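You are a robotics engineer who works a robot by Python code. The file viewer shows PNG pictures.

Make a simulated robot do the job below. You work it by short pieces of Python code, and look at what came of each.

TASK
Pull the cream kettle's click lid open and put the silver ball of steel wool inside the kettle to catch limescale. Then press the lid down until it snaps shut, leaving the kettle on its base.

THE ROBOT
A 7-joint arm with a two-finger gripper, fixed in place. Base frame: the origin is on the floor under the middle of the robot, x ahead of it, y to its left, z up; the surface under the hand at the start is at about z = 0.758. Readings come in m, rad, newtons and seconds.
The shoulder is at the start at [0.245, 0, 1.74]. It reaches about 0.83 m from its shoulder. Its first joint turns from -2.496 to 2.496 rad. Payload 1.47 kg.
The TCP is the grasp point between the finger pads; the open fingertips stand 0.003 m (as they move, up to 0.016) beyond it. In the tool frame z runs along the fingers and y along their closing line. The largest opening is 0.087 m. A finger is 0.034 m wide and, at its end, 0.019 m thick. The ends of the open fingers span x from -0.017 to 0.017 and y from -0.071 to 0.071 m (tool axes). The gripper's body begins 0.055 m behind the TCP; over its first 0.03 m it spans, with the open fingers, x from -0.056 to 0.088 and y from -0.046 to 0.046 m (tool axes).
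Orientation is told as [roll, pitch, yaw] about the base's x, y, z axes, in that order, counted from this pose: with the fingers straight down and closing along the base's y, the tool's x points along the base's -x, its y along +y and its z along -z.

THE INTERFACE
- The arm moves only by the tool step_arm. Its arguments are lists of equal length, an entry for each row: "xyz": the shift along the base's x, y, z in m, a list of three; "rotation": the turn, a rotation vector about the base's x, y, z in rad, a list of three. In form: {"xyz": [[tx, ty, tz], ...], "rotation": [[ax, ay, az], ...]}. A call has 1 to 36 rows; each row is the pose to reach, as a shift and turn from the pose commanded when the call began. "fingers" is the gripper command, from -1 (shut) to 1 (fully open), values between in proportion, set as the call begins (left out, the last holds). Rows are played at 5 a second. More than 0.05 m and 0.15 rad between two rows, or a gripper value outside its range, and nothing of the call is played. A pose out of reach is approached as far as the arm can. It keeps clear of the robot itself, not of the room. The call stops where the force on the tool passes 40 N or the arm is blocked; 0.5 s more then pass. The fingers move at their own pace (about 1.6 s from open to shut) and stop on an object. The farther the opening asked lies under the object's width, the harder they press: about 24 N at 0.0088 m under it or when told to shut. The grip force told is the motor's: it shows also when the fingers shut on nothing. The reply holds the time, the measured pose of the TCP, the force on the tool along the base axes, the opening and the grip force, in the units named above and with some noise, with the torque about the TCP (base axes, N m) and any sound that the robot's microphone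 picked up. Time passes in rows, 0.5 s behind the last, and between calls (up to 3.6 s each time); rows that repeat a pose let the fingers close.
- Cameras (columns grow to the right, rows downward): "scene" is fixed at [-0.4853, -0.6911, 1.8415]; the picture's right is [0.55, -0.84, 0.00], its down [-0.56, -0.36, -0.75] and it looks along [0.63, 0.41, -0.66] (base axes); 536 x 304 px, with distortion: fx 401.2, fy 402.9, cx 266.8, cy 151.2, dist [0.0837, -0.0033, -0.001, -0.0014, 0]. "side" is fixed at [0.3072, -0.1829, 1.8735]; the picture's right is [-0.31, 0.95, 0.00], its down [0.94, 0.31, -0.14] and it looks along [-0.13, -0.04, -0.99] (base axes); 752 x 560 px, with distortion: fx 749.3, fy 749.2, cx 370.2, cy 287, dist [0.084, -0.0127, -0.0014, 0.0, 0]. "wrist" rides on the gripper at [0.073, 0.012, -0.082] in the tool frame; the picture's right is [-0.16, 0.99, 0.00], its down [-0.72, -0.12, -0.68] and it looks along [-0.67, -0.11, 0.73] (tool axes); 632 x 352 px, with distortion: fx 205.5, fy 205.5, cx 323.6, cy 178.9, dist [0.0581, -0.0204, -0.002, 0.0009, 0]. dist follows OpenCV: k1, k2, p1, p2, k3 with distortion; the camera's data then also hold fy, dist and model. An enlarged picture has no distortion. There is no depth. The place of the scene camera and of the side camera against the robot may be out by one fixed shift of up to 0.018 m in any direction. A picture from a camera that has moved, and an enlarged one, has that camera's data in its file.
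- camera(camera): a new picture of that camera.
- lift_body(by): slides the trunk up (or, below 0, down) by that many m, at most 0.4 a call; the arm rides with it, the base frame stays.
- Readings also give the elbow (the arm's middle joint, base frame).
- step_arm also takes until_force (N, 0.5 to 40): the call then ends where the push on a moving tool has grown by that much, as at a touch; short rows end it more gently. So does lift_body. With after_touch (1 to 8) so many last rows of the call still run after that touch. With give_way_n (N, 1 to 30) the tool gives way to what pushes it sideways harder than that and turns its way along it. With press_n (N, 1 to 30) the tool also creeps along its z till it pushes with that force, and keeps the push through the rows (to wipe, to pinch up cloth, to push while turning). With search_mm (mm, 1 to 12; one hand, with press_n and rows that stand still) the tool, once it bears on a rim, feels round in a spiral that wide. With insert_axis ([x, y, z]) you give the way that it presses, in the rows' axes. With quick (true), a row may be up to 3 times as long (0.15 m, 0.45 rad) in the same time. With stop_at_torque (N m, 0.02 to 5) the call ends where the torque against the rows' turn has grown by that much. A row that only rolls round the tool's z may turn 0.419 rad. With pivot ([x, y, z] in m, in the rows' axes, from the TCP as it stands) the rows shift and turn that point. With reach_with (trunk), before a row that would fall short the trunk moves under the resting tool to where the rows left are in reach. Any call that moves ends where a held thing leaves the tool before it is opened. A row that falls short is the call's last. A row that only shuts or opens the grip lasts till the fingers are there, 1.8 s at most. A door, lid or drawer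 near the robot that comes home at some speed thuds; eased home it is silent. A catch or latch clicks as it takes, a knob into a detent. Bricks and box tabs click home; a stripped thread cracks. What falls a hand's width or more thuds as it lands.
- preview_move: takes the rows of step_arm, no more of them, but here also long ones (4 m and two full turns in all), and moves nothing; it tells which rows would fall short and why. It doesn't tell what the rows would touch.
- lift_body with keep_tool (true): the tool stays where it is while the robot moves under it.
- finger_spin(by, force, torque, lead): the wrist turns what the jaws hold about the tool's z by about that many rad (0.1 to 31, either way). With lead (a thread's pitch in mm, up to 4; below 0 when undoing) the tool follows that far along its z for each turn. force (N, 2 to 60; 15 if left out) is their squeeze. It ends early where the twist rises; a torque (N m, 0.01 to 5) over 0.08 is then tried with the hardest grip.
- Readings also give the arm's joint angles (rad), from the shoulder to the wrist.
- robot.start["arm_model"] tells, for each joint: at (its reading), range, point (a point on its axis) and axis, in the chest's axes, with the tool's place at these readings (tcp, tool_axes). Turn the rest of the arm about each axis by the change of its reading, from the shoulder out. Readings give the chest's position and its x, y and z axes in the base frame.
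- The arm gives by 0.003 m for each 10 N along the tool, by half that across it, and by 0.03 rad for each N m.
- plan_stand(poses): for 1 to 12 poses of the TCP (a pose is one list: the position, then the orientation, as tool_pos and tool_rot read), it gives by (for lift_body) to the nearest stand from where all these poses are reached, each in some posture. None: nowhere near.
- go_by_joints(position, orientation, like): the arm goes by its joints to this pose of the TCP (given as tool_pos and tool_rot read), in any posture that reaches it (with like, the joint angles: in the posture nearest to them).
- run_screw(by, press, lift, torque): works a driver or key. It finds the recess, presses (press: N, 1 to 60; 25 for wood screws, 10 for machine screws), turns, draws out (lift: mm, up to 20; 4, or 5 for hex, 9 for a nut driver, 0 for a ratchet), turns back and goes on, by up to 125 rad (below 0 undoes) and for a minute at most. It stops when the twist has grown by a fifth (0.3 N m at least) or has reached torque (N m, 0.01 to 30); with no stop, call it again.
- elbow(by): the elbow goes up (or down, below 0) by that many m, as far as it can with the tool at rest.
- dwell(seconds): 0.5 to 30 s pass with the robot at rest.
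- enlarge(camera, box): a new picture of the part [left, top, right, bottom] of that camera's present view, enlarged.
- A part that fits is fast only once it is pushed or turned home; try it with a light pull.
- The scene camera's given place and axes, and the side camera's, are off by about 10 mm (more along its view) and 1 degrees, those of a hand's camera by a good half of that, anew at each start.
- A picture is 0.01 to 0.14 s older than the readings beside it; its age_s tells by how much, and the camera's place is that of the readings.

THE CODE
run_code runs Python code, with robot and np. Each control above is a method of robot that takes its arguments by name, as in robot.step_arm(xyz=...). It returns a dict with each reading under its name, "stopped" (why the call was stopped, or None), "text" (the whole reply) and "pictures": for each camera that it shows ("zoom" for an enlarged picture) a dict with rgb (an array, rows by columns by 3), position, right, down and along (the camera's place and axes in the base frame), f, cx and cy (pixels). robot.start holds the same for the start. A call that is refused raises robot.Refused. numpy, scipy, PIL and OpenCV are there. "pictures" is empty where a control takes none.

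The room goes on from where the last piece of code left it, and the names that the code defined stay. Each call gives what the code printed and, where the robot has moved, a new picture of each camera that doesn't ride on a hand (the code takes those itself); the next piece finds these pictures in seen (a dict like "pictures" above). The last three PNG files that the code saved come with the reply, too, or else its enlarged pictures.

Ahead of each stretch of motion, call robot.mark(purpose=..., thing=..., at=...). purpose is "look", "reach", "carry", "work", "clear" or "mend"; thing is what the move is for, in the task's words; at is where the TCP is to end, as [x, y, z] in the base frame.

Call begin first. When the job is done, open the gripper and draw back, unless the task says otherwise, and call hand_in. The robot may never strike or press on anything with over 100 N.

Request:
begin()

```text
The code runs in /workdir/runs/start0.
t: 0.0
tool_pos: [0.4191, -0.1139, 1.2263]
tool_rot: [0.003, 0.002, 0.0]
ft_force: [0.6, -1.0, 0.0]
ft_torque: [0.0, 0.01, -0.02]
gripper_width: 0.0868
finger_force: 0.1
joint angles: [0.745, -0.035, 0.443, 0.641, 1.063, -0.686, 0.079]
elbow: [0.2595, -0.1304, 1.4089]
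trunk travel left (down, up): [-1.03, 0.21]
chest position: [-0.0001, 0.0014, 1.6547]
chest axes: [[1.0, 0.0002, 0.0], [-0.0002, 1.0, 0.0], [0.0, 0.0, 1.0]]
at 0 s; pictures: scene, side
```

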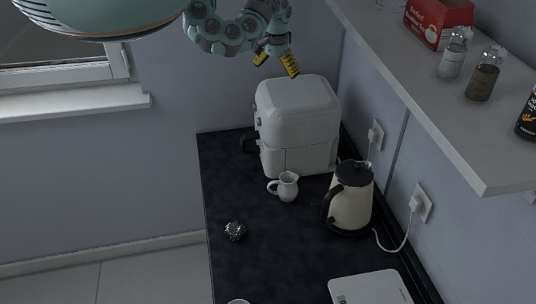

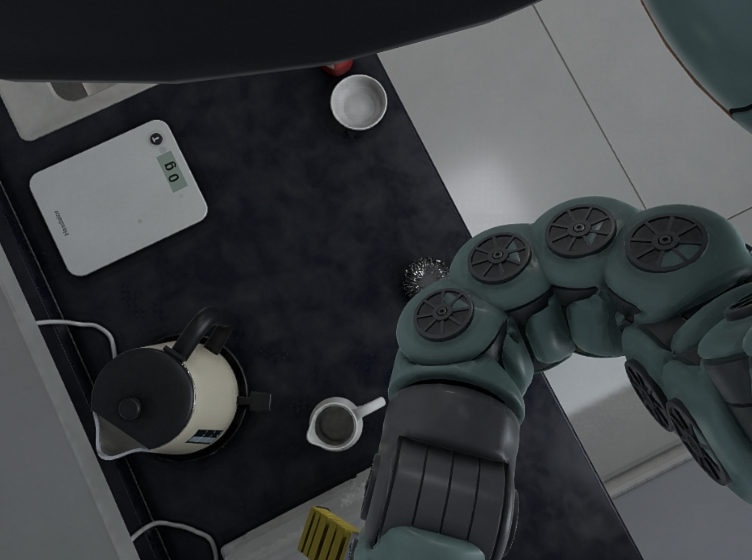

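```python
import numpy as np, cv2
from PIL import Image
print(robot.start.keys())
print(robot.start['text'])
print(robot.start['arm_model'])
for k,p in robot.start['pictures'].items():
    print(k,{a:b for a,b in p.items() if a!='rgb'})
z1=robot.enlarge(camera='side',box=[70,290,290,480])
z2=robot.enlarge(camera='scene',box=[300,140,400,250])
print(z1['text']);print(z2['text'])
w=robot.camera(camera='wrist')
print(w['text'])
for n,z in (('z1',z1),('z2',z2),('w',w)):
    for k,p in z['pictures'].items():
        print(n,k,p['rgb'].shape,{a:b for a,b in p.items() if a!='rgb'})
        Image.fromarray(p['rgb']).save(n+'.png')
```

```text
dict_keys(['stopped', 'text', 't', 'tool_pos', 'tool_rot', 'ft_force', 'ft_torque', 'gripper_width', 'finger_force', 'joint angles', 'elbow', 'trunk travel left (down, up)', 'chest position', 'chest axes', 'pictures', 'arm_model'])
t: 0.0
tool_pos: [0.4191, -0.1139, 1.2263]
tool_rot: [0.003, 0.002, 0.0]
ft_force: [0.6, -1.0, 0.0]
ft_torque: [0.0, 0.01, -0.02]
gripper_width: 0.0868
finger_force: 0.1
joint angles: [0.745, -0.035, 0.443, 0.641, 1.063, -0.686, 0.079]
elbow: [0.2595, -0.1304, 1.4089]
trunk travel left (down, up): [-1.03, 0.21]
chest position: [-0.0001, 0.0014, 1.6547]
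chest axes: [[1.0, 0.0002, 0.0], [-0.0002, 1.0, 0.0], [0.0, 0.0, 1.0]]
{'at': [0.74491, -0.03456, 0.44349, 0.64001, 1.06256, -0.68661, 0.07889], 'range': [[-2.46091, 2.46091], [-0.41888, 0.64577], [-0.62832, 0.62832], [-0.29671, 0.64577], [-2.86234, 2.86234], [-0.68068, 0.68068], [-3.00197, 3.00197]], 'point': [[0.245, 0.0, 0.085], [0.2414, 0.0033, -0.0938], [0.221, -0.0052, -0.1827], [0.2596, -0.1274, -0.2464], [0.301, -0.1241, -0.2244], [0.4189, -0.1148, -0.2475], [0.4188, -0.1147, -0.3075]], 'axis': [[0.0, 0.0, -1.0], [-2.0337, -2.2055, 0.0], [-1.4624, 1.3485, 0.207], [-1.477, -2.0751, 3.0842], [0.881, 0.0688, 0.4682], [0.2364, -2.9907, -0.0056], [-0.0021, 0.0017, -1.0]], 'slides': [False, False, False, False, False, False, False], 'tcp': [0.4185, -0.1145, -0.4299], 'tool_axes': [[-1.0, -0.0001, 0.0021], [-0.0001, 1.0, 0.0017], [-0.0021, 0.0017, -1.0]]}
scene {'position': array([-0.4853, -0.6911,  1.8415]), 'right': array([ 0.5467, -0.8373,  0.    ]), 'down': array([-0.5564, -0.3633, -0.7473]), 'along': array([ 0.6257,  0.4085, -0.6645]), 'f': 401.2, 'cx': 266.8, 'cy': 151.2, 'fy': 402.9, 'dist': array([ 0.0837, -0.0033, -0.001 , -0.0014,  0.    ]), 'model': 'radial', 'age_s': 0.044}
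wrist {'position': array([ 0.3472, -0.102 ,  1.3063]), 'right': array([0.1581, 0.9874, 0.0015]), 'down': array([ 0.7255, -0.1172,  0.6782]), 'along': array([ 0.6699, -0.1061, -0.7348]), 'f': 205.5, 'cx': 323.6, 'cy': 178.9, 'fy': 205.5, 'dist': array([ 0.0581, -0.0204, -0.002 ,  0.0009,  0.    ]), 'model': 'radial', 'age_s': 0.037}
side {'position': array([ 0.3072, -0.1829,  1.8735]), 'right': array([-0.3118,  0.9501,  0.    ]), 'down': array([ 0.9412,  0.3089, -0.1369]), 'along': array([-0.13  , -0.0427, -0.9906]), 'f': 749.3, 'cx': 370.2, 'cy': 287.0, 'fy': 749.2, 'dist': array([ 0.084 , -0.0127, -0.0014,  0.    ,  0.    ]), 'model': 'radial', 'age_s': 0.021}
2.97 times; it has an f, cx and cy of its own
2.81 times; it has an f, cx and cy of its own
taken
z1 zoom (561, 752, 3) {'position': array([ 0.3072, -0.1829,  1.8735]), 'right': array([-0.3118,  0.9501,  0.    ]), 'down': array([ 0.9412,  0.3089, -0.1369]), 'along': array([-0.13  , -0.0427, -0.9906]), 'f': 2222.9, 'cx': 933.8, 'cy': -8.9, 'age_s': 0.021}
z2 zoom (306, 536, 3) {'position': array([-0.4853, -0.6911,  1.8415]), 'right': array([ 0.5467, -0.8373,  0.    ]), 'down': array([-0.5564, -0.3633, -0.7473]), 'along': array([ 0.6257,  0.4085, -0.6645]), 'f': 1126.6, 'cx': 35.9, 'cy': 31.2, 'age_s': 0.044}
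w wrist (352, 632, 3) {'position': array([ 0.3472, -0.102 ,  1.3063]), 'right': array([0.1581, 0.9874, 0.0015]), 'down': array([ 0.7255, -0.1172,  0.6782]), 'along': array([ 0.6699, -0.1061, -0.7348]), 'f': 205.5, 'cx': 323.6, 'cy': 178.9, 'fy': 205.5, 'dist': array([ 0.0581, -0.0204, -0.002 ,  0.0009,  0.    ]), 'model': 'radial', 'age_s': 0.037}
at 0 s; pictures: z1.png, z2.png, w.png
```

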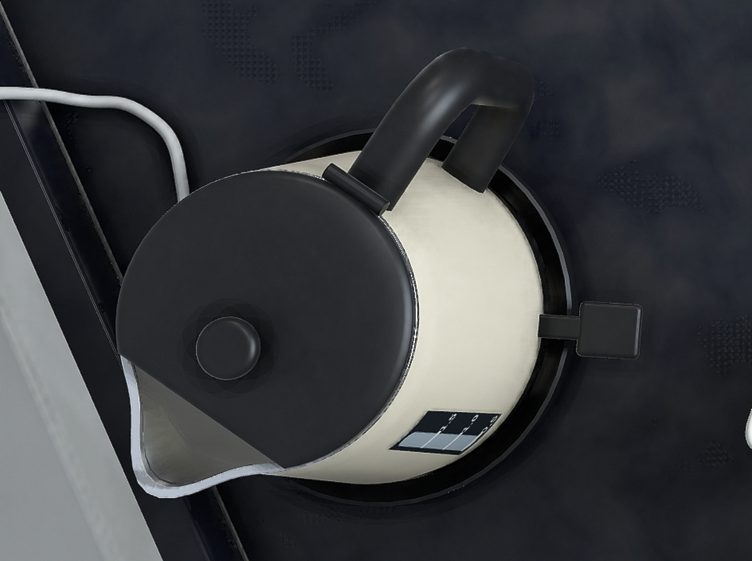

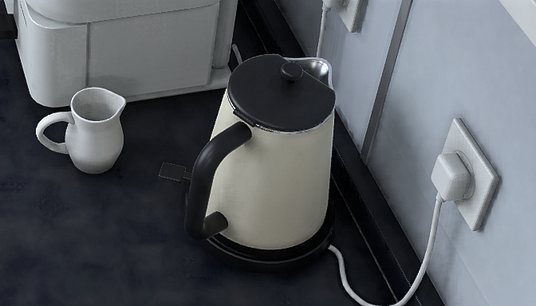

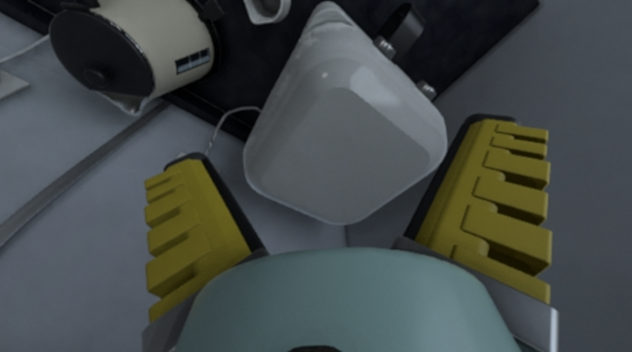

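```python
def zoom(cam,box,name=None):
    z=robot.enlarge(camera=cam,box=box); p=z['pictures']['zoom']
    if name: Image.fromarray(p['rgb']).save(name+'.png')
    return p
def ray(p,u,v):
    if 'dist' in p:
        K=np.array([[p['f'],0,p['cx']],[0,p.get('fy',p['f']),p['cy']],[0,0,1]])
        x,y=cv2.undistortPoints(np.array([[[u,v]]],float),K,np.array(p['dist']))[0,0]
    else:
        x,y=(u-p['cx'])/p['f'],(v-p['cy'])/p['f']
    d=np.array(p['along'])+x*np.array(p['right'])+y*np.array(p['down'])
    return np.array(p['position']),d/np.linalg.norm(d)
def onz(p,u,v,z):
    o,d=ray(p,u,v); return o+d*(z-o[2])/d[2]
def tri(*obs):
    A=np.zeros((3,3));b=np.zeros(3);rs=[]
    for p,u,v in obs:
        o,d=ray(p,u,v);M=np.eye(3)-np.outer(d,d);A+=M;b+=M@o;rs.append((o,M))
    X=np.linalg.solve(A,b)
    return X,[round(float(np.linalg.norm(M@(X-o))),4) for o,M in rs]
def proj(p,X):
    X=np.atleast_2d(X)-np.array(p['position'])
    c=np.stack([X@np.array(p['right']),X@np.array(p['down']),X@np.array(p['along'])],1)
    K=np.array([[p['f'],0,p['cx']],[0,p.get('fy',p['f']),p['cy']],[0,0,1]])
    return cv2.projectPoints(c,np.zeros(3),np.zeros(3),K,np.array(p.get('dist',np.zeros(5)),float))[0][:,0]
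np.set_printoptions(precision=4,suppress=True)
Z1=z1['pictures']['zoom'];Z2=z2['pictures']['zoom'];W0=w['pictures']['wrist']
A=zoom('scene',[325,150,385,200],'a')
B=zoom('side',[85,335,210,460],'b')
C=zoom('wrist',[35,0,235,120],'c')
for p in (A,B,C): print(p['rgb'].shape,p['f'],p['cx'],p['cy'])
```

```text
(306, 536, 3) 2473.8 -273.2 7.2
(561, 752, 3) 3382.0 1370.8 -215.0
(351, 632, 3) 602.3 860.4 515.6
at 0 s; pictures: a.png, b.png, c.png
```

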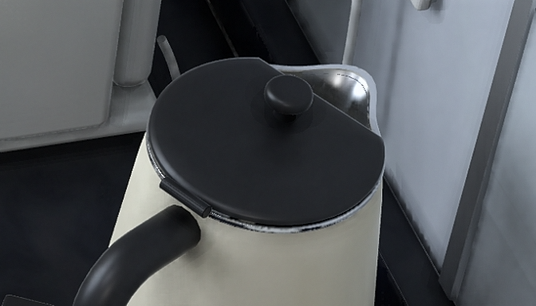

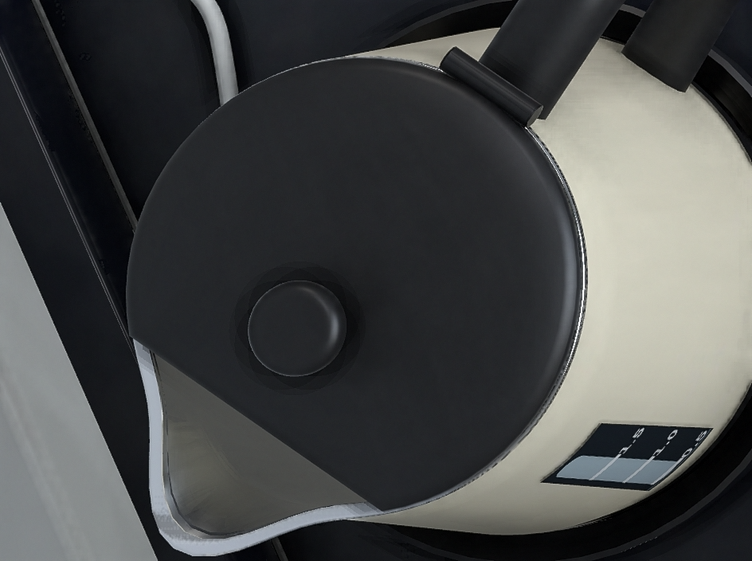

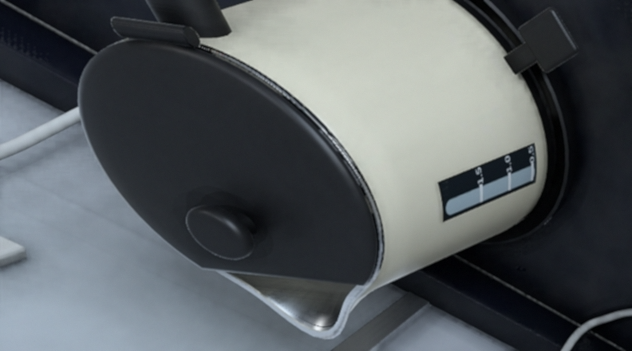

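```python
pts={
'knobtop':[(A,289,92),(B,294,329),(C,216,231)],
'cornerA':[(A,384,142),(B,131,337),(C,203,267)],
'cornerB':[(A,258,58),(B,385,511),(C,366,284)],
'hingeA':[(A,206,212),(B,447,57),(C,113,23)],
'hingeB':[(A,163,184),(B,535,114),(C,197,38)],
'spout':[(A,368,72),(B,178,548),(C,325,337)],
}
for k,o in pts.items():
    print(k,'scene+side',tri(o[0],o[1]),'\n   scene+wrist',tri(o[0],o[2]),'\n   side+wrist',tri(o[1],o[2]),'\n   all',tri(*o))
D=zoom('scene',[205,205,265,255],'a')
E=zoom('side',[365,220,490,345],'b')
F=zoom('scene',[300,0,536,200],'c')
```

```text
knobtop scene+side (array([ 0.4117, -0.439 ,  0.9948]), [0.0004, 0.0004]) 
   scene+wrist (array([ 0.4   , -0.4365,  0.9954]), [0.0083, 0.0083]) 
   side+wrist (array([ 0.4047, -0.4434,  0.981 ]), [0.0088, 0.0088]) 
   all (array([ 0.4052, -0.4378,  0.9935]), [0.0054, 0.007, 0.012])
cornerA scene+side (array([ 0.4299, -0.4861,  0.9704]), [0.0005, 0.0005]) 
   scene+wrist (array([ 0.4182, -0.4839,  0.9718]), [0.0075, 0.0075]) 
   side+wrist (array([ 0.4234, -0.4908,  0.9586]), [0.0084, 0.0084]) 
   all (array([ 0.4235, -0.4852,  0.9698]), [0.0047, 0.0068, 0.0111])
cornerB scene+side (array([ 0.4516, -0.4074,  0.9707]), [0.0004, 0.0004]) 
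   scene+wrist (array([ 0.4425, -0.4049,  0.9692]), [0.0085, 0.0085]) 
   side+wrist (array([ 0.4477, -0.4132,  0.9499]), [0.007, 0.007]) 
   all (array([ 0.4467, -0.4062,  0.9673]), [0.0062, 0.0054, 0.0112])
hingeA scene+side (array([ 0.335 , -0.4324,  0.9724]), [0.0, 0.0]) 
   scene+wrist (array([ 0.3224, -0.429 ,  0.9745]), [0.0094, 0.0094]) 
   side+wrist (array([ 0.3253, -0.433 ,  0.963 ]), [0.0102, 0.0102]) 
   all (array([ 0.3276, -0.4302,  0.9726]), [0.0062, 0.0077, 0.0133])
hingeB scene+side (array([ 0.3422, -0.4058,  0.9706]), [0.0004, 0.0004]) 
   scene+wrist (array([ 0.3324, -0.4018,  0.9699]), [0.0096, 0.0096]) 
   side+wrist (array([ 0.3339, -0.4078,  0.9546]), [0.0088, 0.0088]) 
   all (array([ 0.3363, -0.4033,  0.9685]), [0.0068, 0.0062, 0.0127])
spout scene+side (array([ 0.4786, -0.4575,  0.9651]), [0.0007, 0.0007]) 
   scene+wrist (array([ 0.4687, -0.4561,  0.9648]), [0.008, 0.008]) 
   side+wrist (array([ 0.4741, -0.4628,  0.9495]), [0.0071, 0.0071]) 
   all (array([ 0.4732, -0.4569,  0.9629]), [0.0059, 0.0053, 0.0107])
at 0 s; pictures: a.png, b.png, c.png
```

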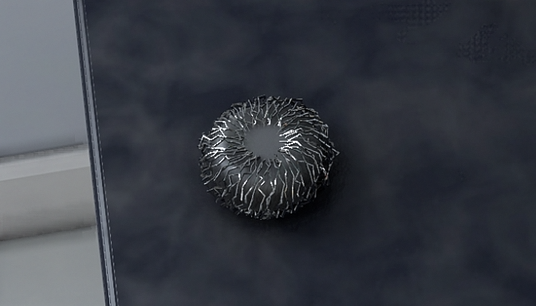

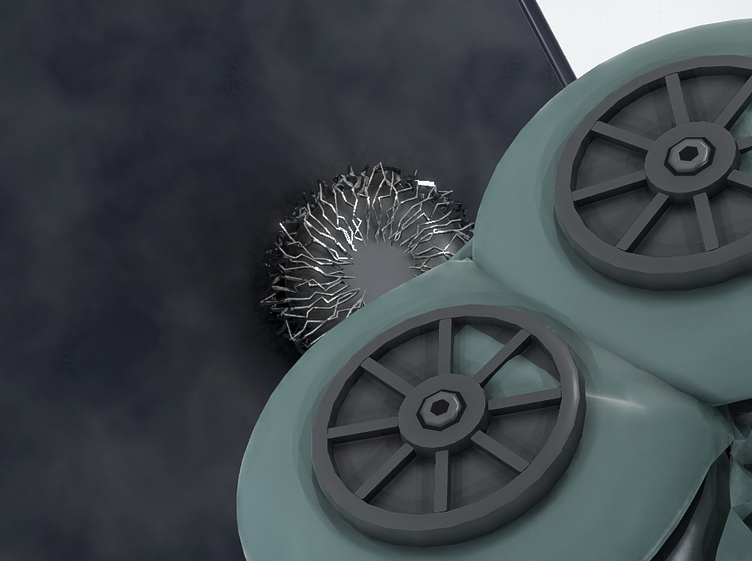

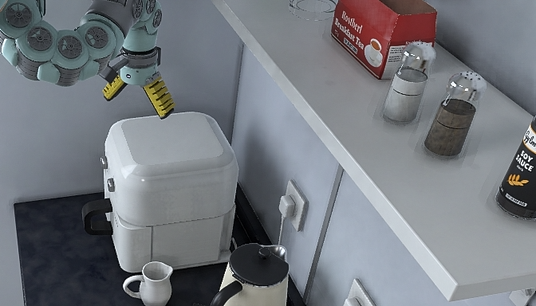

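```python
S=robot.start['pictures']['scene'];T=robot.start['pictures']['side']
print('wool top',tri((D,264,141),(E,378,272)))
def plane(p,a,b):
    o,d1=ray(p,*a);_,d2=ray(p,*b);n=np.cross(d1,d2);return o,n/np.linalg.norm(n)
def rayplane(p,uv,pl):
    o,d=ray(p,*uv);return o+d*((pl[0]-o)@pl[1])/(d@pl[1])
G=zoom('side',[0,150,300,560],'a')
Image.fromarray(cv2.resize(S['rgb'],None,fx=2.5,fy=2.5,interpolation=cv2.INTER_CUBIC)).save('b.png')
pl=plane(T,(0,225),(130,560))
for uv in [(325,2),(400,95),(484,185)]:
    print('shelf',rayplane(S,uv,pl))
for uv in [(197,133),(213,300),(341,125),(440,300)]:
    print('counter',onz(S,*uv,0.758))
for uv in [(378,55),(475,235),(640,555)]:
    print('counter side',onz(T,*uv,0.758))
print('jug',tri((S,288,177),(T,335,425)))
```

```text
wool top (array([ 0.1327, -0.1566,  0.7907]), [0.0049, 0.0049])
shelf [ 0.4913 -0.2378  1.4202]
shelf [ 0.0952 -0.5705  1.4722]
shelf [-0.0935 -0.7205  1.5144]
counter [0.4695 0.2879 0.758 ]
counter [-0.0804 -0.2441  0.758 ]
counter [ 0.8559 -0.2029  0.758 ]
counter [ 0.2749 -0.7794  0.758 ]
counter side [-0.1891 -0.3331  0.758 ]
counter side [ 0.0359 -0.105   0.758 ]
counter side [0.4044 0.2483 0.758 ]
jug (array([ 0.367 , -0.2168,  0.8579]), [0.0041, 0.0041])
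at 0 s; pictures: a.png, b.png
```

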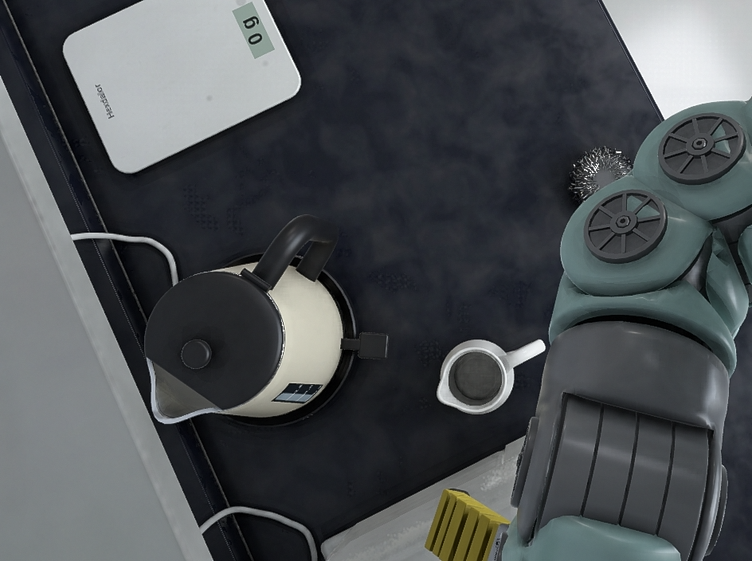

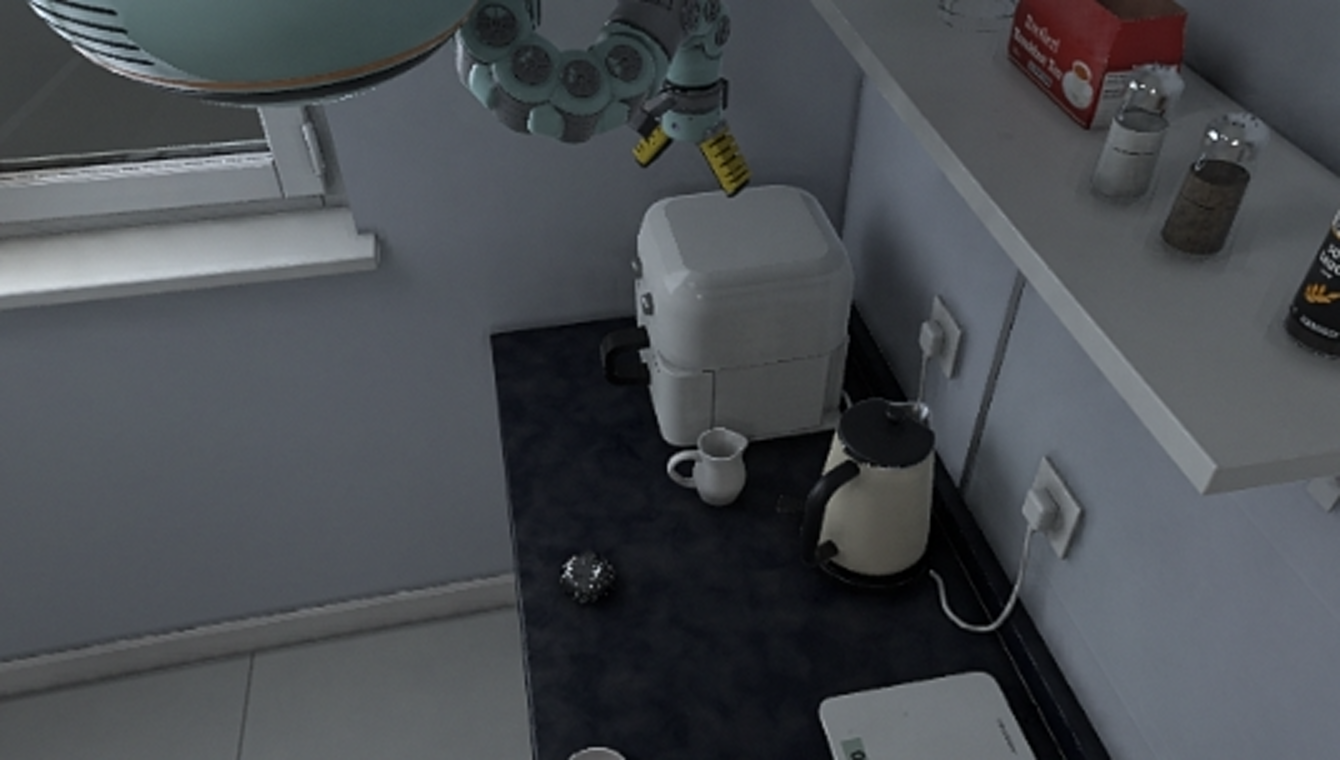

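```python
from scipy.spatial.transform import Rotation as Ro
H1=zoom('scene',[235,5,320,85],'a')
H2=zoom('side',[270,470,400,560],'b')
R0=np.diag([-1.,1,-1])
def Rof(rpy): return Ro.from_euler('xyz',rpy).as_matrix()@R0
def rpy(R): return Ro.from_matrix(R@R0.T).as_euler('xyz')
def rot(ax,a): return Ro.from_rotvec(np.array(ax,float)/np.linalg.norm(ax)*a).as_matrix()
tp=np.array(robot.start['tool_pos']);tR=Rof(robot.start['tool_rot'])
for s in (-1,1):
    for x in (-0.017,0.017):
        X=tp+tR@np.array([x,s*0.0435,0.003]); print(s,x,proj(H1,X),proj(H2,X),proj(W0,X))
hinge=np.array([0.3386,-0.419,0.9715]); fw=np.array([0.965,-0.264,0]); fw/=np.linalg.norm(fw); up=np.array([0,0,1.]); ax=np.cross(fw,up)
yaw0=np.arctan2(fw[1],fw[0])
def lidpose(th,ph,yaw):
    p=hinge+rot(ax,th)@(0.0757*fw+0.017*up)
    return p,rot(ax,ph)@Rof([0,0,yaw])
for yaw in (yaw0,yaw0+np.pi):
    P=[]
    for th,ph in ((0,0),(.5,.4),(1,.8),(1.57,1.2),(1.8,1.4)):
        p,R=lidpose(th,ph,yaw);P.append(list(p)+list(rpy(R)))
    print(robot.plan_stand(poses=P)['text'])
    print(robot.plan_stand(poses=P+[[0.133,-0.157,0.775,0,0,yaw]])['text'])
print('handle',tri((Z2,205,165),(Z1,465,65)),tri((Z2,238,132),(Z1,378,180)))
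```

```text
-1 -0.017 [[300.1825 244.7507]] [[468.3708 482.4479]] [[257.0571 202.6635]]
-1 0.017 [[276.8586 264.0433]] [[542.4107 250.7186]] [[231.2314 158.7091]]
1 -0.017 [[205.8533 213.5701]] [[1046.6244  680.1319]] [[403.5324 186.9156]]
1 0.017 [[181.5568 231.7581]] [[1117.118   445.5608]] [[411.4844 134.4996]]
by: -0.4
by: -0.4
by: -0.4
by: -0.4
handle (array([ 0.2779, -0.403 ,  0.9433]), [0.0029, 0.0029]) (array([ 0.3331, -0.4165,  0.9531]), [0.0004, 0.0004])
at 0 s; pictures: scene, side, a.png, b.png
```

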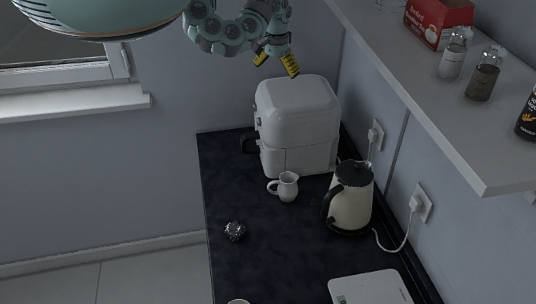

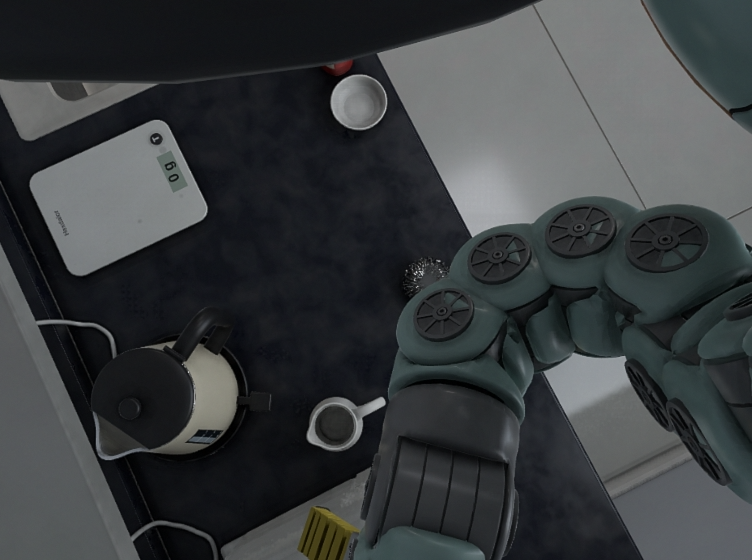

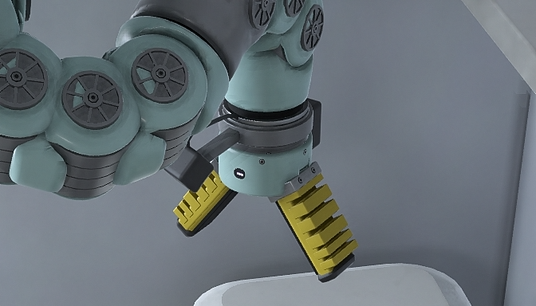

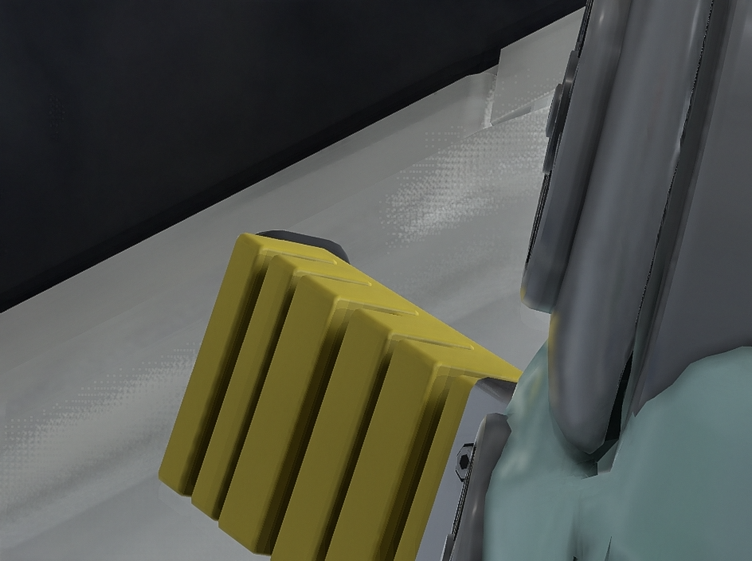

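```python
def rows(poses,p0,Rc):
    return dict(xyz=[list(map(float,np.array(p)-p0)) for p,R in poses],rotation=[list(map(float,Ro.from_matrix(R@Rc.T).as_rotvec())) for p,R in poses])
for drop in (0.15,0.2,0.25,0.3,0.35,0.4):
    d=np.array([0,0,drop])
    ps=[(np.array([0.39,-0.42,1.06])+d,Rof([0,0,yaw0]))]
    for th,ph in ((0,0),(.5,.4),(1,.8),(1.57,1.2),(1.8,1.4)):
        p,R=lidpose(th,ph,yaw0);ps.append((p+d,R))
    ps.append((np.array([0.2,-0.3,1.05])+d,Rof([0,-0.7,yaw0])))
    ps.append((np.array([0.133,-0.157,0.9])+d,Rof([0,0,-1.0])))
    ps.append((np.array([0.133,-0.157,0.78])+d,Rof([0,0,-1.0])))
    r=robot.preview_move(**rows(ps,tp,tR))
    print(drop,r['text'],[k for k in r.keys()])
```

```text
0.15 would fall short: row 2, 3, 5, 6, 7, 9 (row 2: the arm can't take that pose from this posture; short by 0.048 m and 0.0 rad; the last pose is in reach with the trunk moved by -0.1 m; with reach_with the robot looks for a place from which the rows are in reach) ['stopped', 'text', 'would fall short', 'pictures']
0.2 would fall short: row 2, 6 (row 2: the arm can't take that pose from this posture; short by 0.017 m and 0.0 rad; another posture of the arm reaches the last pose; with reach_with the robot looks for a place from which the rows are in reach) ['stopped', 'text', 'would fall short', 'pictures']
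0.25 every row is in reach ['stopped', 'text', 'every row is in reach', 'pictures']
0.3 would fall short: row 1, 8 (row 1: joint 3, 6 at its end (1 is at the shoulder); short by 0.108 m and 0.087 rad; another posture of the arm reaches the last pose; with reach_with the robot looks for a place from which the rows are in reach) ['stopped', 'text', 'would fall short', 'pictures']
0.35 would fall short: row 1, 2, 7, 8, 9 (row 1: joint 3, 6 at its end (1 is at the shoulder); short by 0.179 m and 0.14 rad; another posture of the arm reaches the last pose; with reach_with the robot looks for a place from which the rows are in reach) ['stopped', 'text', 'would fall short', 'pictures']
0.4 would fall short: row 1, 2, 3, 7, 8, 9 (row 1: joint 3, 6 at its end (1 is at the shoulder); short by 0.23 m and 0.175 rad; another posture of the arm reaches the last pose; with reach_with the robot looks for a place from which the rows are in reach) ['stopped', 'text', 'would fall short', 'pictures']
at 0 s; pictures: scene, side
```

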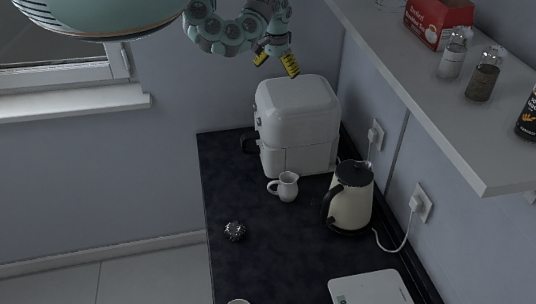

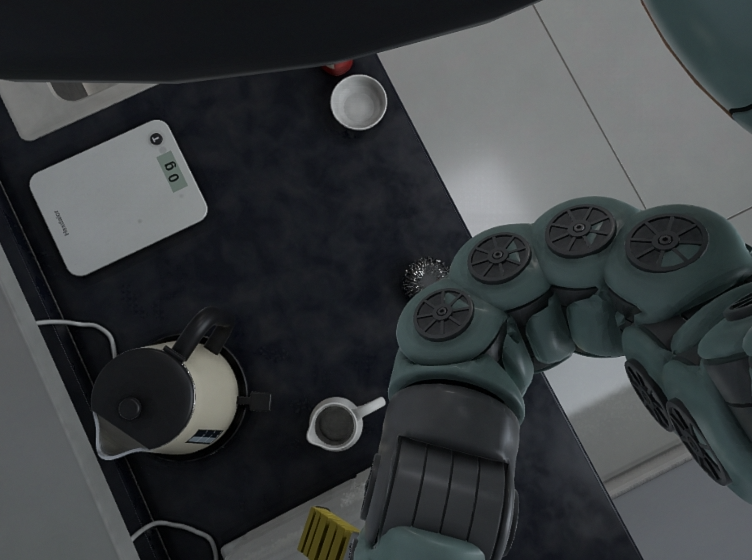

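```python
def interp(p0,Ra,p1,Rb,n):
    rv=Ro.from_matrix(Rb@Ra.T).as_rotvec()
    return [(p0+(p1-p0)*t,Ro.from_rotvec(rv*t).as_matrix()@Ra) for t in np.arange(1,n+1)/n]
for tgt in ([0.32,-0.24,1.29],[0.33,-0.26,1.26],[0.34,-0.28,1.23],[0.34,-0.28,1.30],[0.36,-0.34,1.12],[0.39,-0.41,1.08],[0.39,-0.41,1.12]):
    r=robot.preview_move(**rows(interp(tp,tR,np.array(tgt),Rof([0,0,yaw0]),8),tp,tR));print(tgt,r['text'][:160])
# equivalent of trunk under resting tool
for tgt in ([0.36,-0.34,1.12],[0.38,-0.39,1.08],[0.40,-0.43,1.07]):
    t=np.array(tgt);ps=interp(tp,tR,t+[0,0,.06],Rof([0,0,yaw0]),8)+[(t+[0,0,d],Rof([0,0,yaw0])) for d in np.arange(0.08,0.41,0.02)]
    r=robot.preview_move(**rows(ps,tp,tR));print(tgt,r['text'][:200])
print('fryer',tri((S,281,106),(W0,345,88)),tri((S,262,84),(W0,427,148)),tri((S,333,101),(W0,258,183)))
```

```text
[0.32, -0.24, 1.29] would fall short: row 2, 3, 4, 5 (row 2: joint 3, 4 at its end (1 is at the shoulder); short by 0.011 m and 0.017 rad; another posture of the arm reaches the la
[0.33, -0.26, 1.26] every row is in reach
[0.34, -0.28, 1.23] every row is in reach
[0.34, -0.28, 1.3] every row is in reach
[0.36, -0.34, 1.12] every row is in reach
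[0.39, -0.41, 1.08] would fall short: row 7, 8 (row 7: the arm can't take that pose from this posture; short by 0.004 m and 0.0 rad; the last pose is in reach with the trunk moved 
[0.39, -0.41, 1.12] would fall short: row 8 (row 8: the arm can't take that pose from this posture; short by 0.018 m and 0.017 rad; the last pose is in reach with the trunk moved b
[0.36, -0.34, 1.12] would fall short: row 15, 16, 17, 18, 19, 20, 21, 22, 23, 24, 25 (row 15: joint 3, 6 at its end (1 is at the shoulder); short by 0.006 m and 0.0 rad; no clear posture reaches the last pose from here; 
[0.38, -0.39, 1.08] would fall short: row 18, 19, 20, 21, 22, 23, 24, 25 (row 18: joint 3, 6 at its end (1 is at the shoulder); short by 0.007 m and 0.0 rad; the last pose is in reach with the trunk moved by 0.15 m; with
[0.4, -0.43, 1.07] would fall short: row 8, 9, 10 (row 8: the arm can't take that pose from this posture; short by 0.033 m and 0.017 rad; another posture of the arm reaches the last pose; with reach_with the robot looks
fryer (array([ 0.4528, -0.1084,  1.0555]), [0.0232, 0.0232]) (array([0.5461, 0.0126, 1.0544]), [0.0081, 0.0081]) (array([ 0.5816, -0.2567,  1.0531]), [0.0094, 0.0094])
at 0 s; pictures: scene, side
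```

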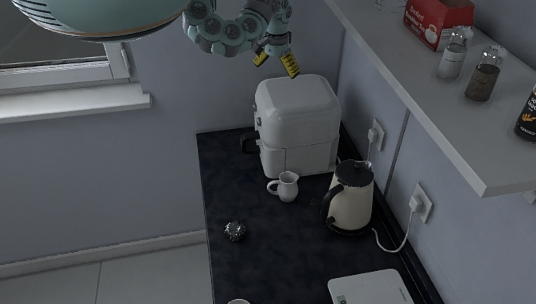

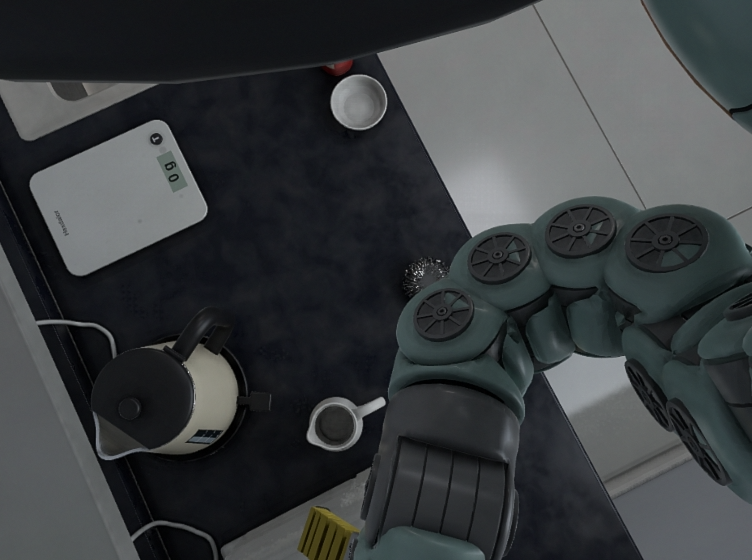

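```python
nw=np.array([-0.695,0.719,0]);
for wn in (-0.74,-0.76):
    pl=(nw*wn,nw)
    zs=[rayplane(S,uv,pl) for uv in [(1190/2.5,75/2.5),(1310/2.5,170/2.5)]]
    print(wn,zs)
    z=np.mean([a[2] for a in zs])
    for uv in [(835/2.5,5/2.5),(1215/2.5,463/2.5)]:
        X=onz(S,*uv,z);print('  front top edge',X,X@nw)
    for uv in [(0,225),(130,560)]:
        X=onz(T,*uv,z);print('  side edge',X,X@nw)
p1=np.array([0.29,-0.28,1.285])
r=robot.preview_move(**rows(interp(tp,tR,p1,Rof([0,0,yaw0]),8),tp,tR));print(r['text'])
d=np.array([0,0,.25])
ps=interp(tp,tR,p1,Rof([0,0,yaw0]),5)+interp(p1,Rof([0,0,yaw0]),np.array([0.405,-0.438,1.035])+d,Rof([0,0,yaw0]),6)
for th in np.arange(0,1.9,0.15):
    p,R=lidpose(th,th*0.8,yaw0);ps.append((p+d,R))
r=robot.preview_move(**rows(ps,tp,tR));print(r['text'])
```

```text
-0.74 [array([ 0.4291, -0.6144,  1.459 ]), array([ 0.3197, -0.7202,  1.4558])]
  front top edge [ 0.4164 -0.2962  1.4574] -0.5023778010038913
  front top edge [-0.0242 -0.7277  1.4574] -0.5064070030704231
  side edge [ 0.2838 -0.4072  1.4574] -0.49002888463799044
  side edge [ 0.4295 -0.2755  1.4574] -0.49657818295921907
-0.76 [array([ 0.4606, -0.6117,  1.4458]), array([ 0.3474, -0.7212,  1.4425])]
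  front top edge [ 0.4475 -0.2826  1.4442] -0.5141893791165274
  front top edge [-0.0083 -0.729   1.4442] -0.5183574281292088
  side edge [ 0.2831 -0.4143  1.4442] -0.49464196536434135
  side edge [ 0.4334 -0.2784  1.4442] -0.5013995969273564
every row is in reach
every row is in reach
at 0 s; pictures: scene, side
```

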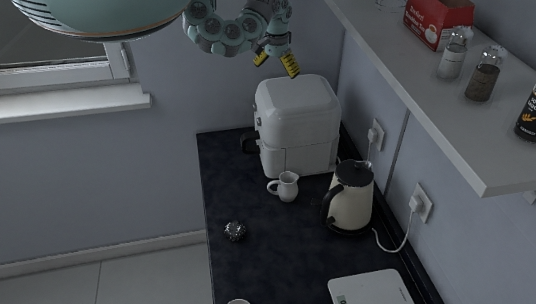

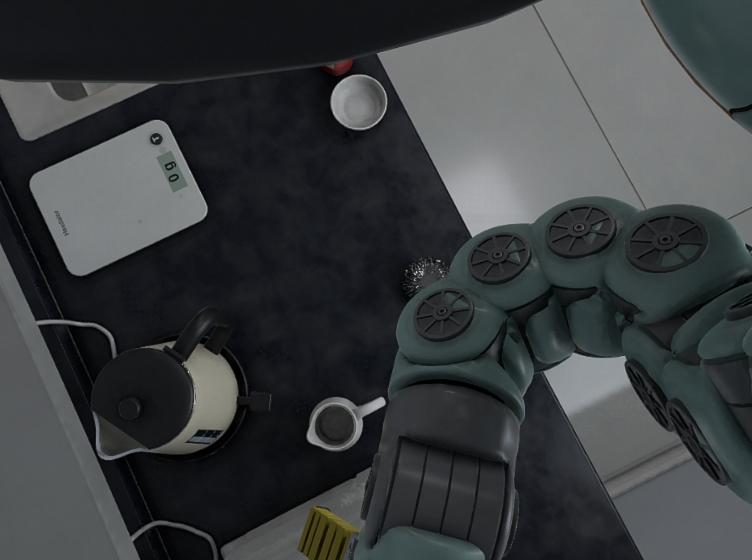

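```python
cur={'p':tp.copy(),'R':tR.copy()}
def show(r):
    print({k:r[k] for k in ('stopped','t','tool_pos','tool_rot','ft_force','ft_torque','gripper_width','finger_force','joint angles','elbow') if k in r})
    print('   ',[l for l in r['text'].split('\n') if not l.split(':')[0] in ('t','tool_pos','tool_rot','ft_force','ft_torque','gripper_width','finger_force','joint angles','elbow','chest axes')])
def sync(r):
    cur['p']=np.array(r['tool_pos']);cur['R']=Rof(r['tool_rot'])
def fcmd(w): return float(np.clip(2*w/0.087-1,-1,1))
def ease(p0,Ra,p1,Rb,n):
    rv=Ro.from_matrix(Rb@Ra.T).as_rotvec()
    ts=np.arange(1,n+1)/n; ts=0.5*ts+0.5*(0.5-0.5*np.cos(np.pi*ts))
    return [(p0+(p1-p0)*t,Ro.from_rotvec(rv*t).as_matrix()@Ra) for t in ts]
def play(ps,**kw):
    r=robot.step_arm(**rows(ps,cur['p'],cur['R']),**kw)
    if r['stopped'] or 'give_way_n' in kw or 'press_n' in kw: sync(r)
    else: cur['p'],cur['R']=np.array(ps[-1][0]),ps[-1][1]
    show(r);return r
def wpic(name=None,sc=2):
    p=robot.camera(camera='wrist')['pictures']['wrist']
    if name: Image.fromarray(cv2.resize(p['rgb'],None,fx=sc,fy=sc,interpolation=cv2.INTER_CUBIC)).save(name+'.png')
    return p
Rk=Rof([0,0,yaw0])
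robot.mark(purpose='reach',thing="kettle's click lid",at=[0.41,-0.44,0.995])
r=play(ease(cur['p'],cur['R'],p1,Rk,7),fingers=fcmd(0.046))
W1=wpic('a')
if not r['stopped']:
    r=robot.lift_body(by=-0.25);show(r);sync(r)
    W2=wpic('b')
```

```text
{'stopped': None, 't': 2.4, 'tool_pos': [0.2881, -0.2821, 1.2842], 'tool_rot': [0.001, -0.003, -0.269], 'ft_force': [-0.4, 0.1, -0.2], 'ft_torque': [-0.01, -0.02, 0.03], 'gripper_width': 0.048, 'finger_force': 3.7, 'joint angles': [1.342, 0.091, 0.576, 0.552, 1.398, -0.679, -0.417], 'elbow': [0.1633, -0.1781, 1.4688]}
    ["joints allow a turn about the tool's z of: [3.316, -2.443]", 'trunk travel left (down, up): [-1.03, 0.21]', 'chest position: [0.001, 0.0006, 1.6565]']
{'stopped': None, 't': 6.9, 'tool_pos': [0.2867, -0.2821, 1.0348], 'tool_rot': [0.001, -0.001, -0.269], 'ft_force': [0.6, -0.4, -0.1], 'ft_torque': [0.0, -0.04, 0.01], 'gripper_width': 0.048, 'finger_force': 3.5, 'joint angles': [1.346, 0.094, 0.576, 0.553, 1.407, -0.681, -0.414], 'elbow': [0.165, -0.1835, 1.2203]}
    ['trunk travel left (down, up): [-0.78, 0.46]', 'chest position: [-0.001, 0.0002, 1.4049]']
at 7 s; pictures: scene, side, a.png, b.png
```

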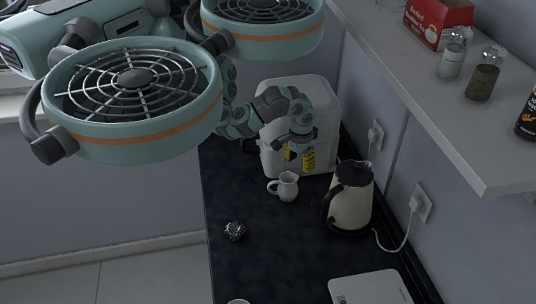

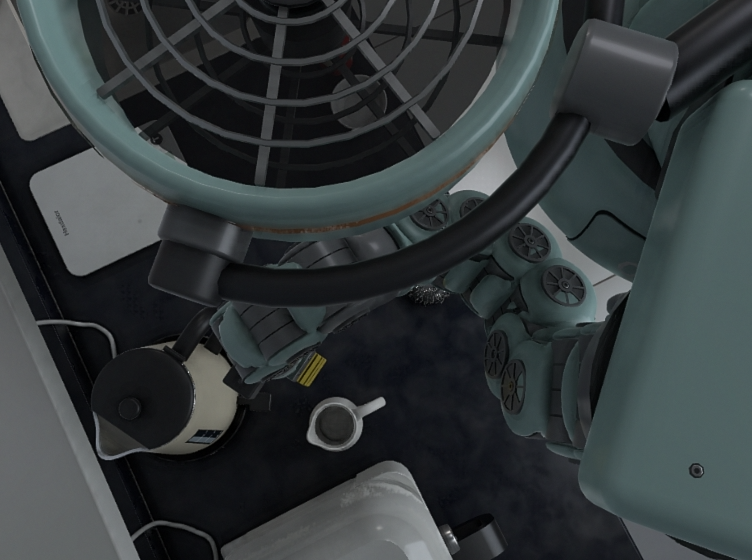

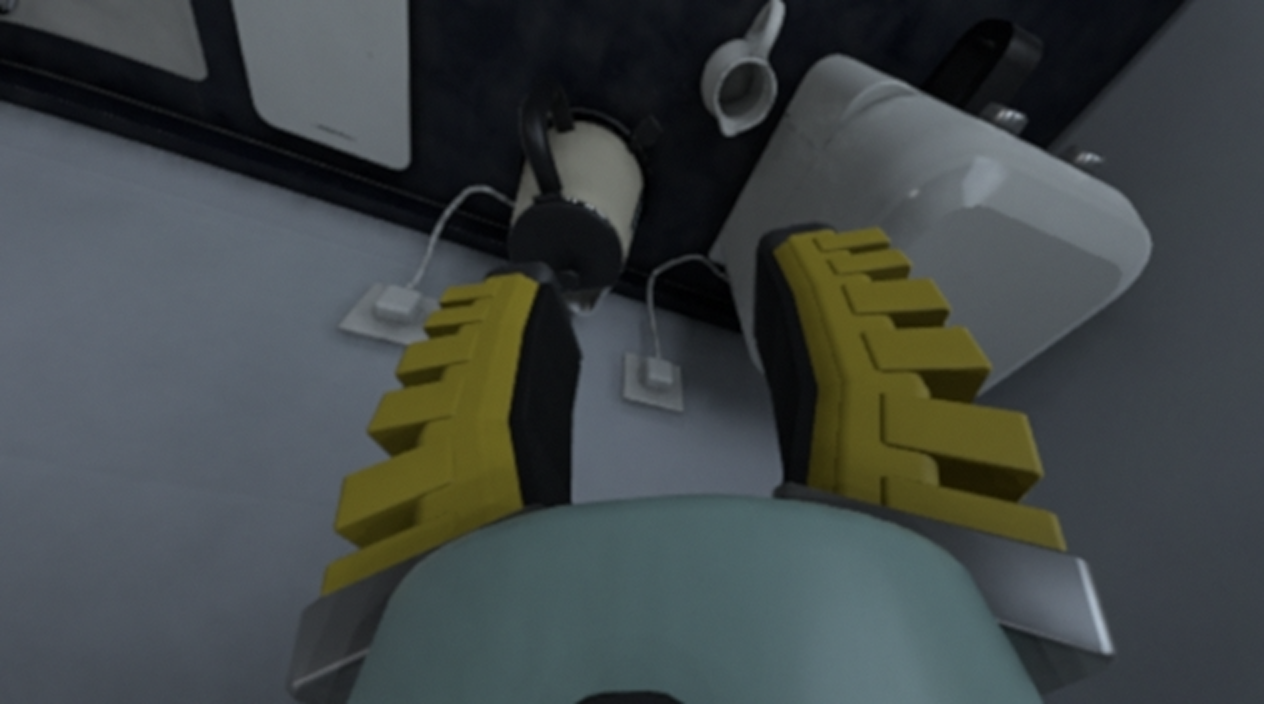

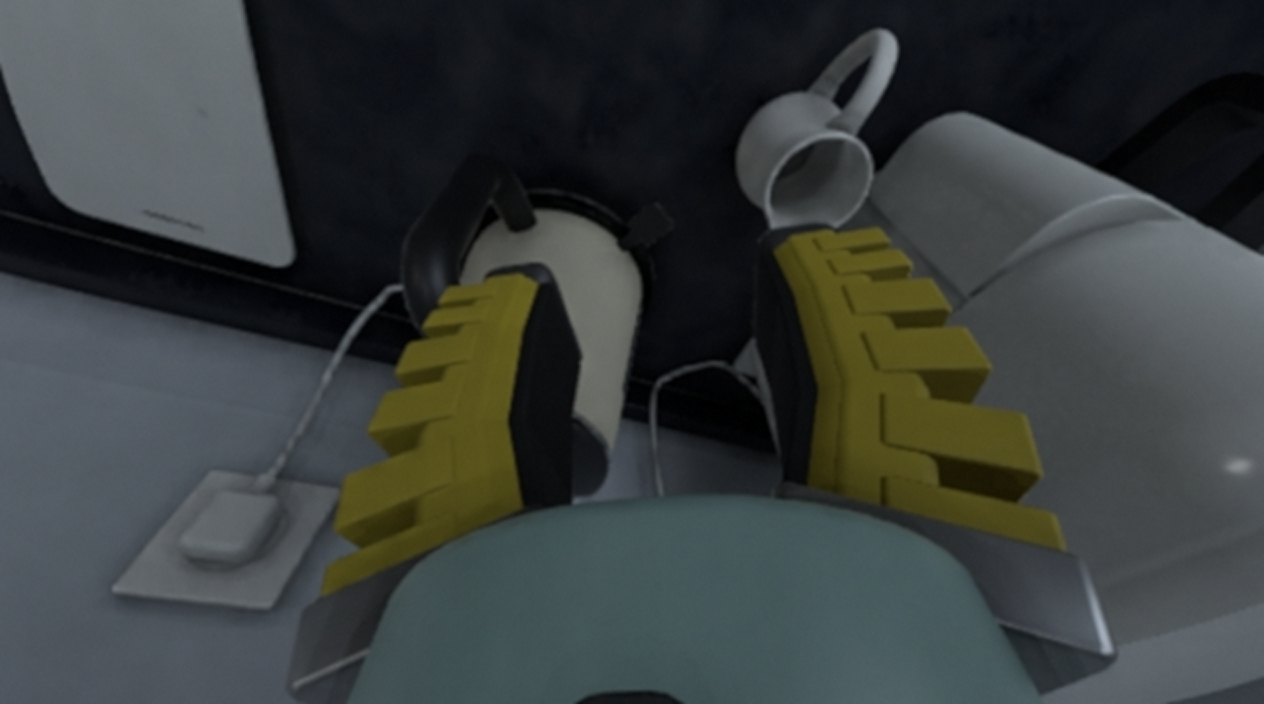

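```python
r=play(ease(cur['p'],cur['R'],np.array([0.404,-0.437,1.035]),Rk,7))
W3=wpic('a')
W3z=zoom('wrist',[220,40,420,230],'b')
K3=zoom('scene',[315,115,395,200],'c')
print(proj(W3,[0.4117,-0.439,0.9948]))
```

```text
{'stopped': None, 't': 9.3, 'tool_pos': [0.4061, -0.436, 1.0328], 'tool_rot': [-0.004, 0.0, -0.269], 'ft_force': [0.3, 0.3, -0.4], 'ft_torque': [0.0, 0.03, -0.02], 'gripper_width': 0.048, 'finger_force': 4.2, 'joint angles': [0.668, 0.384, 0.374, 0.11, 0.279, -0.564, -1.07], 'elbow': [0.3699, -0.2775, 1.2638]}
    ["joints allow a turn about the tool's z of: [4.014, -1.92]", 'trunk travel left (down, up): [-0.78, 0.46]', 'chest position: [-0.001, 0.0002, 1.4049]']
[[324.0239 144.0179]]
at 9 s; pictures: scene, side, a.png, b.png, c.png
```

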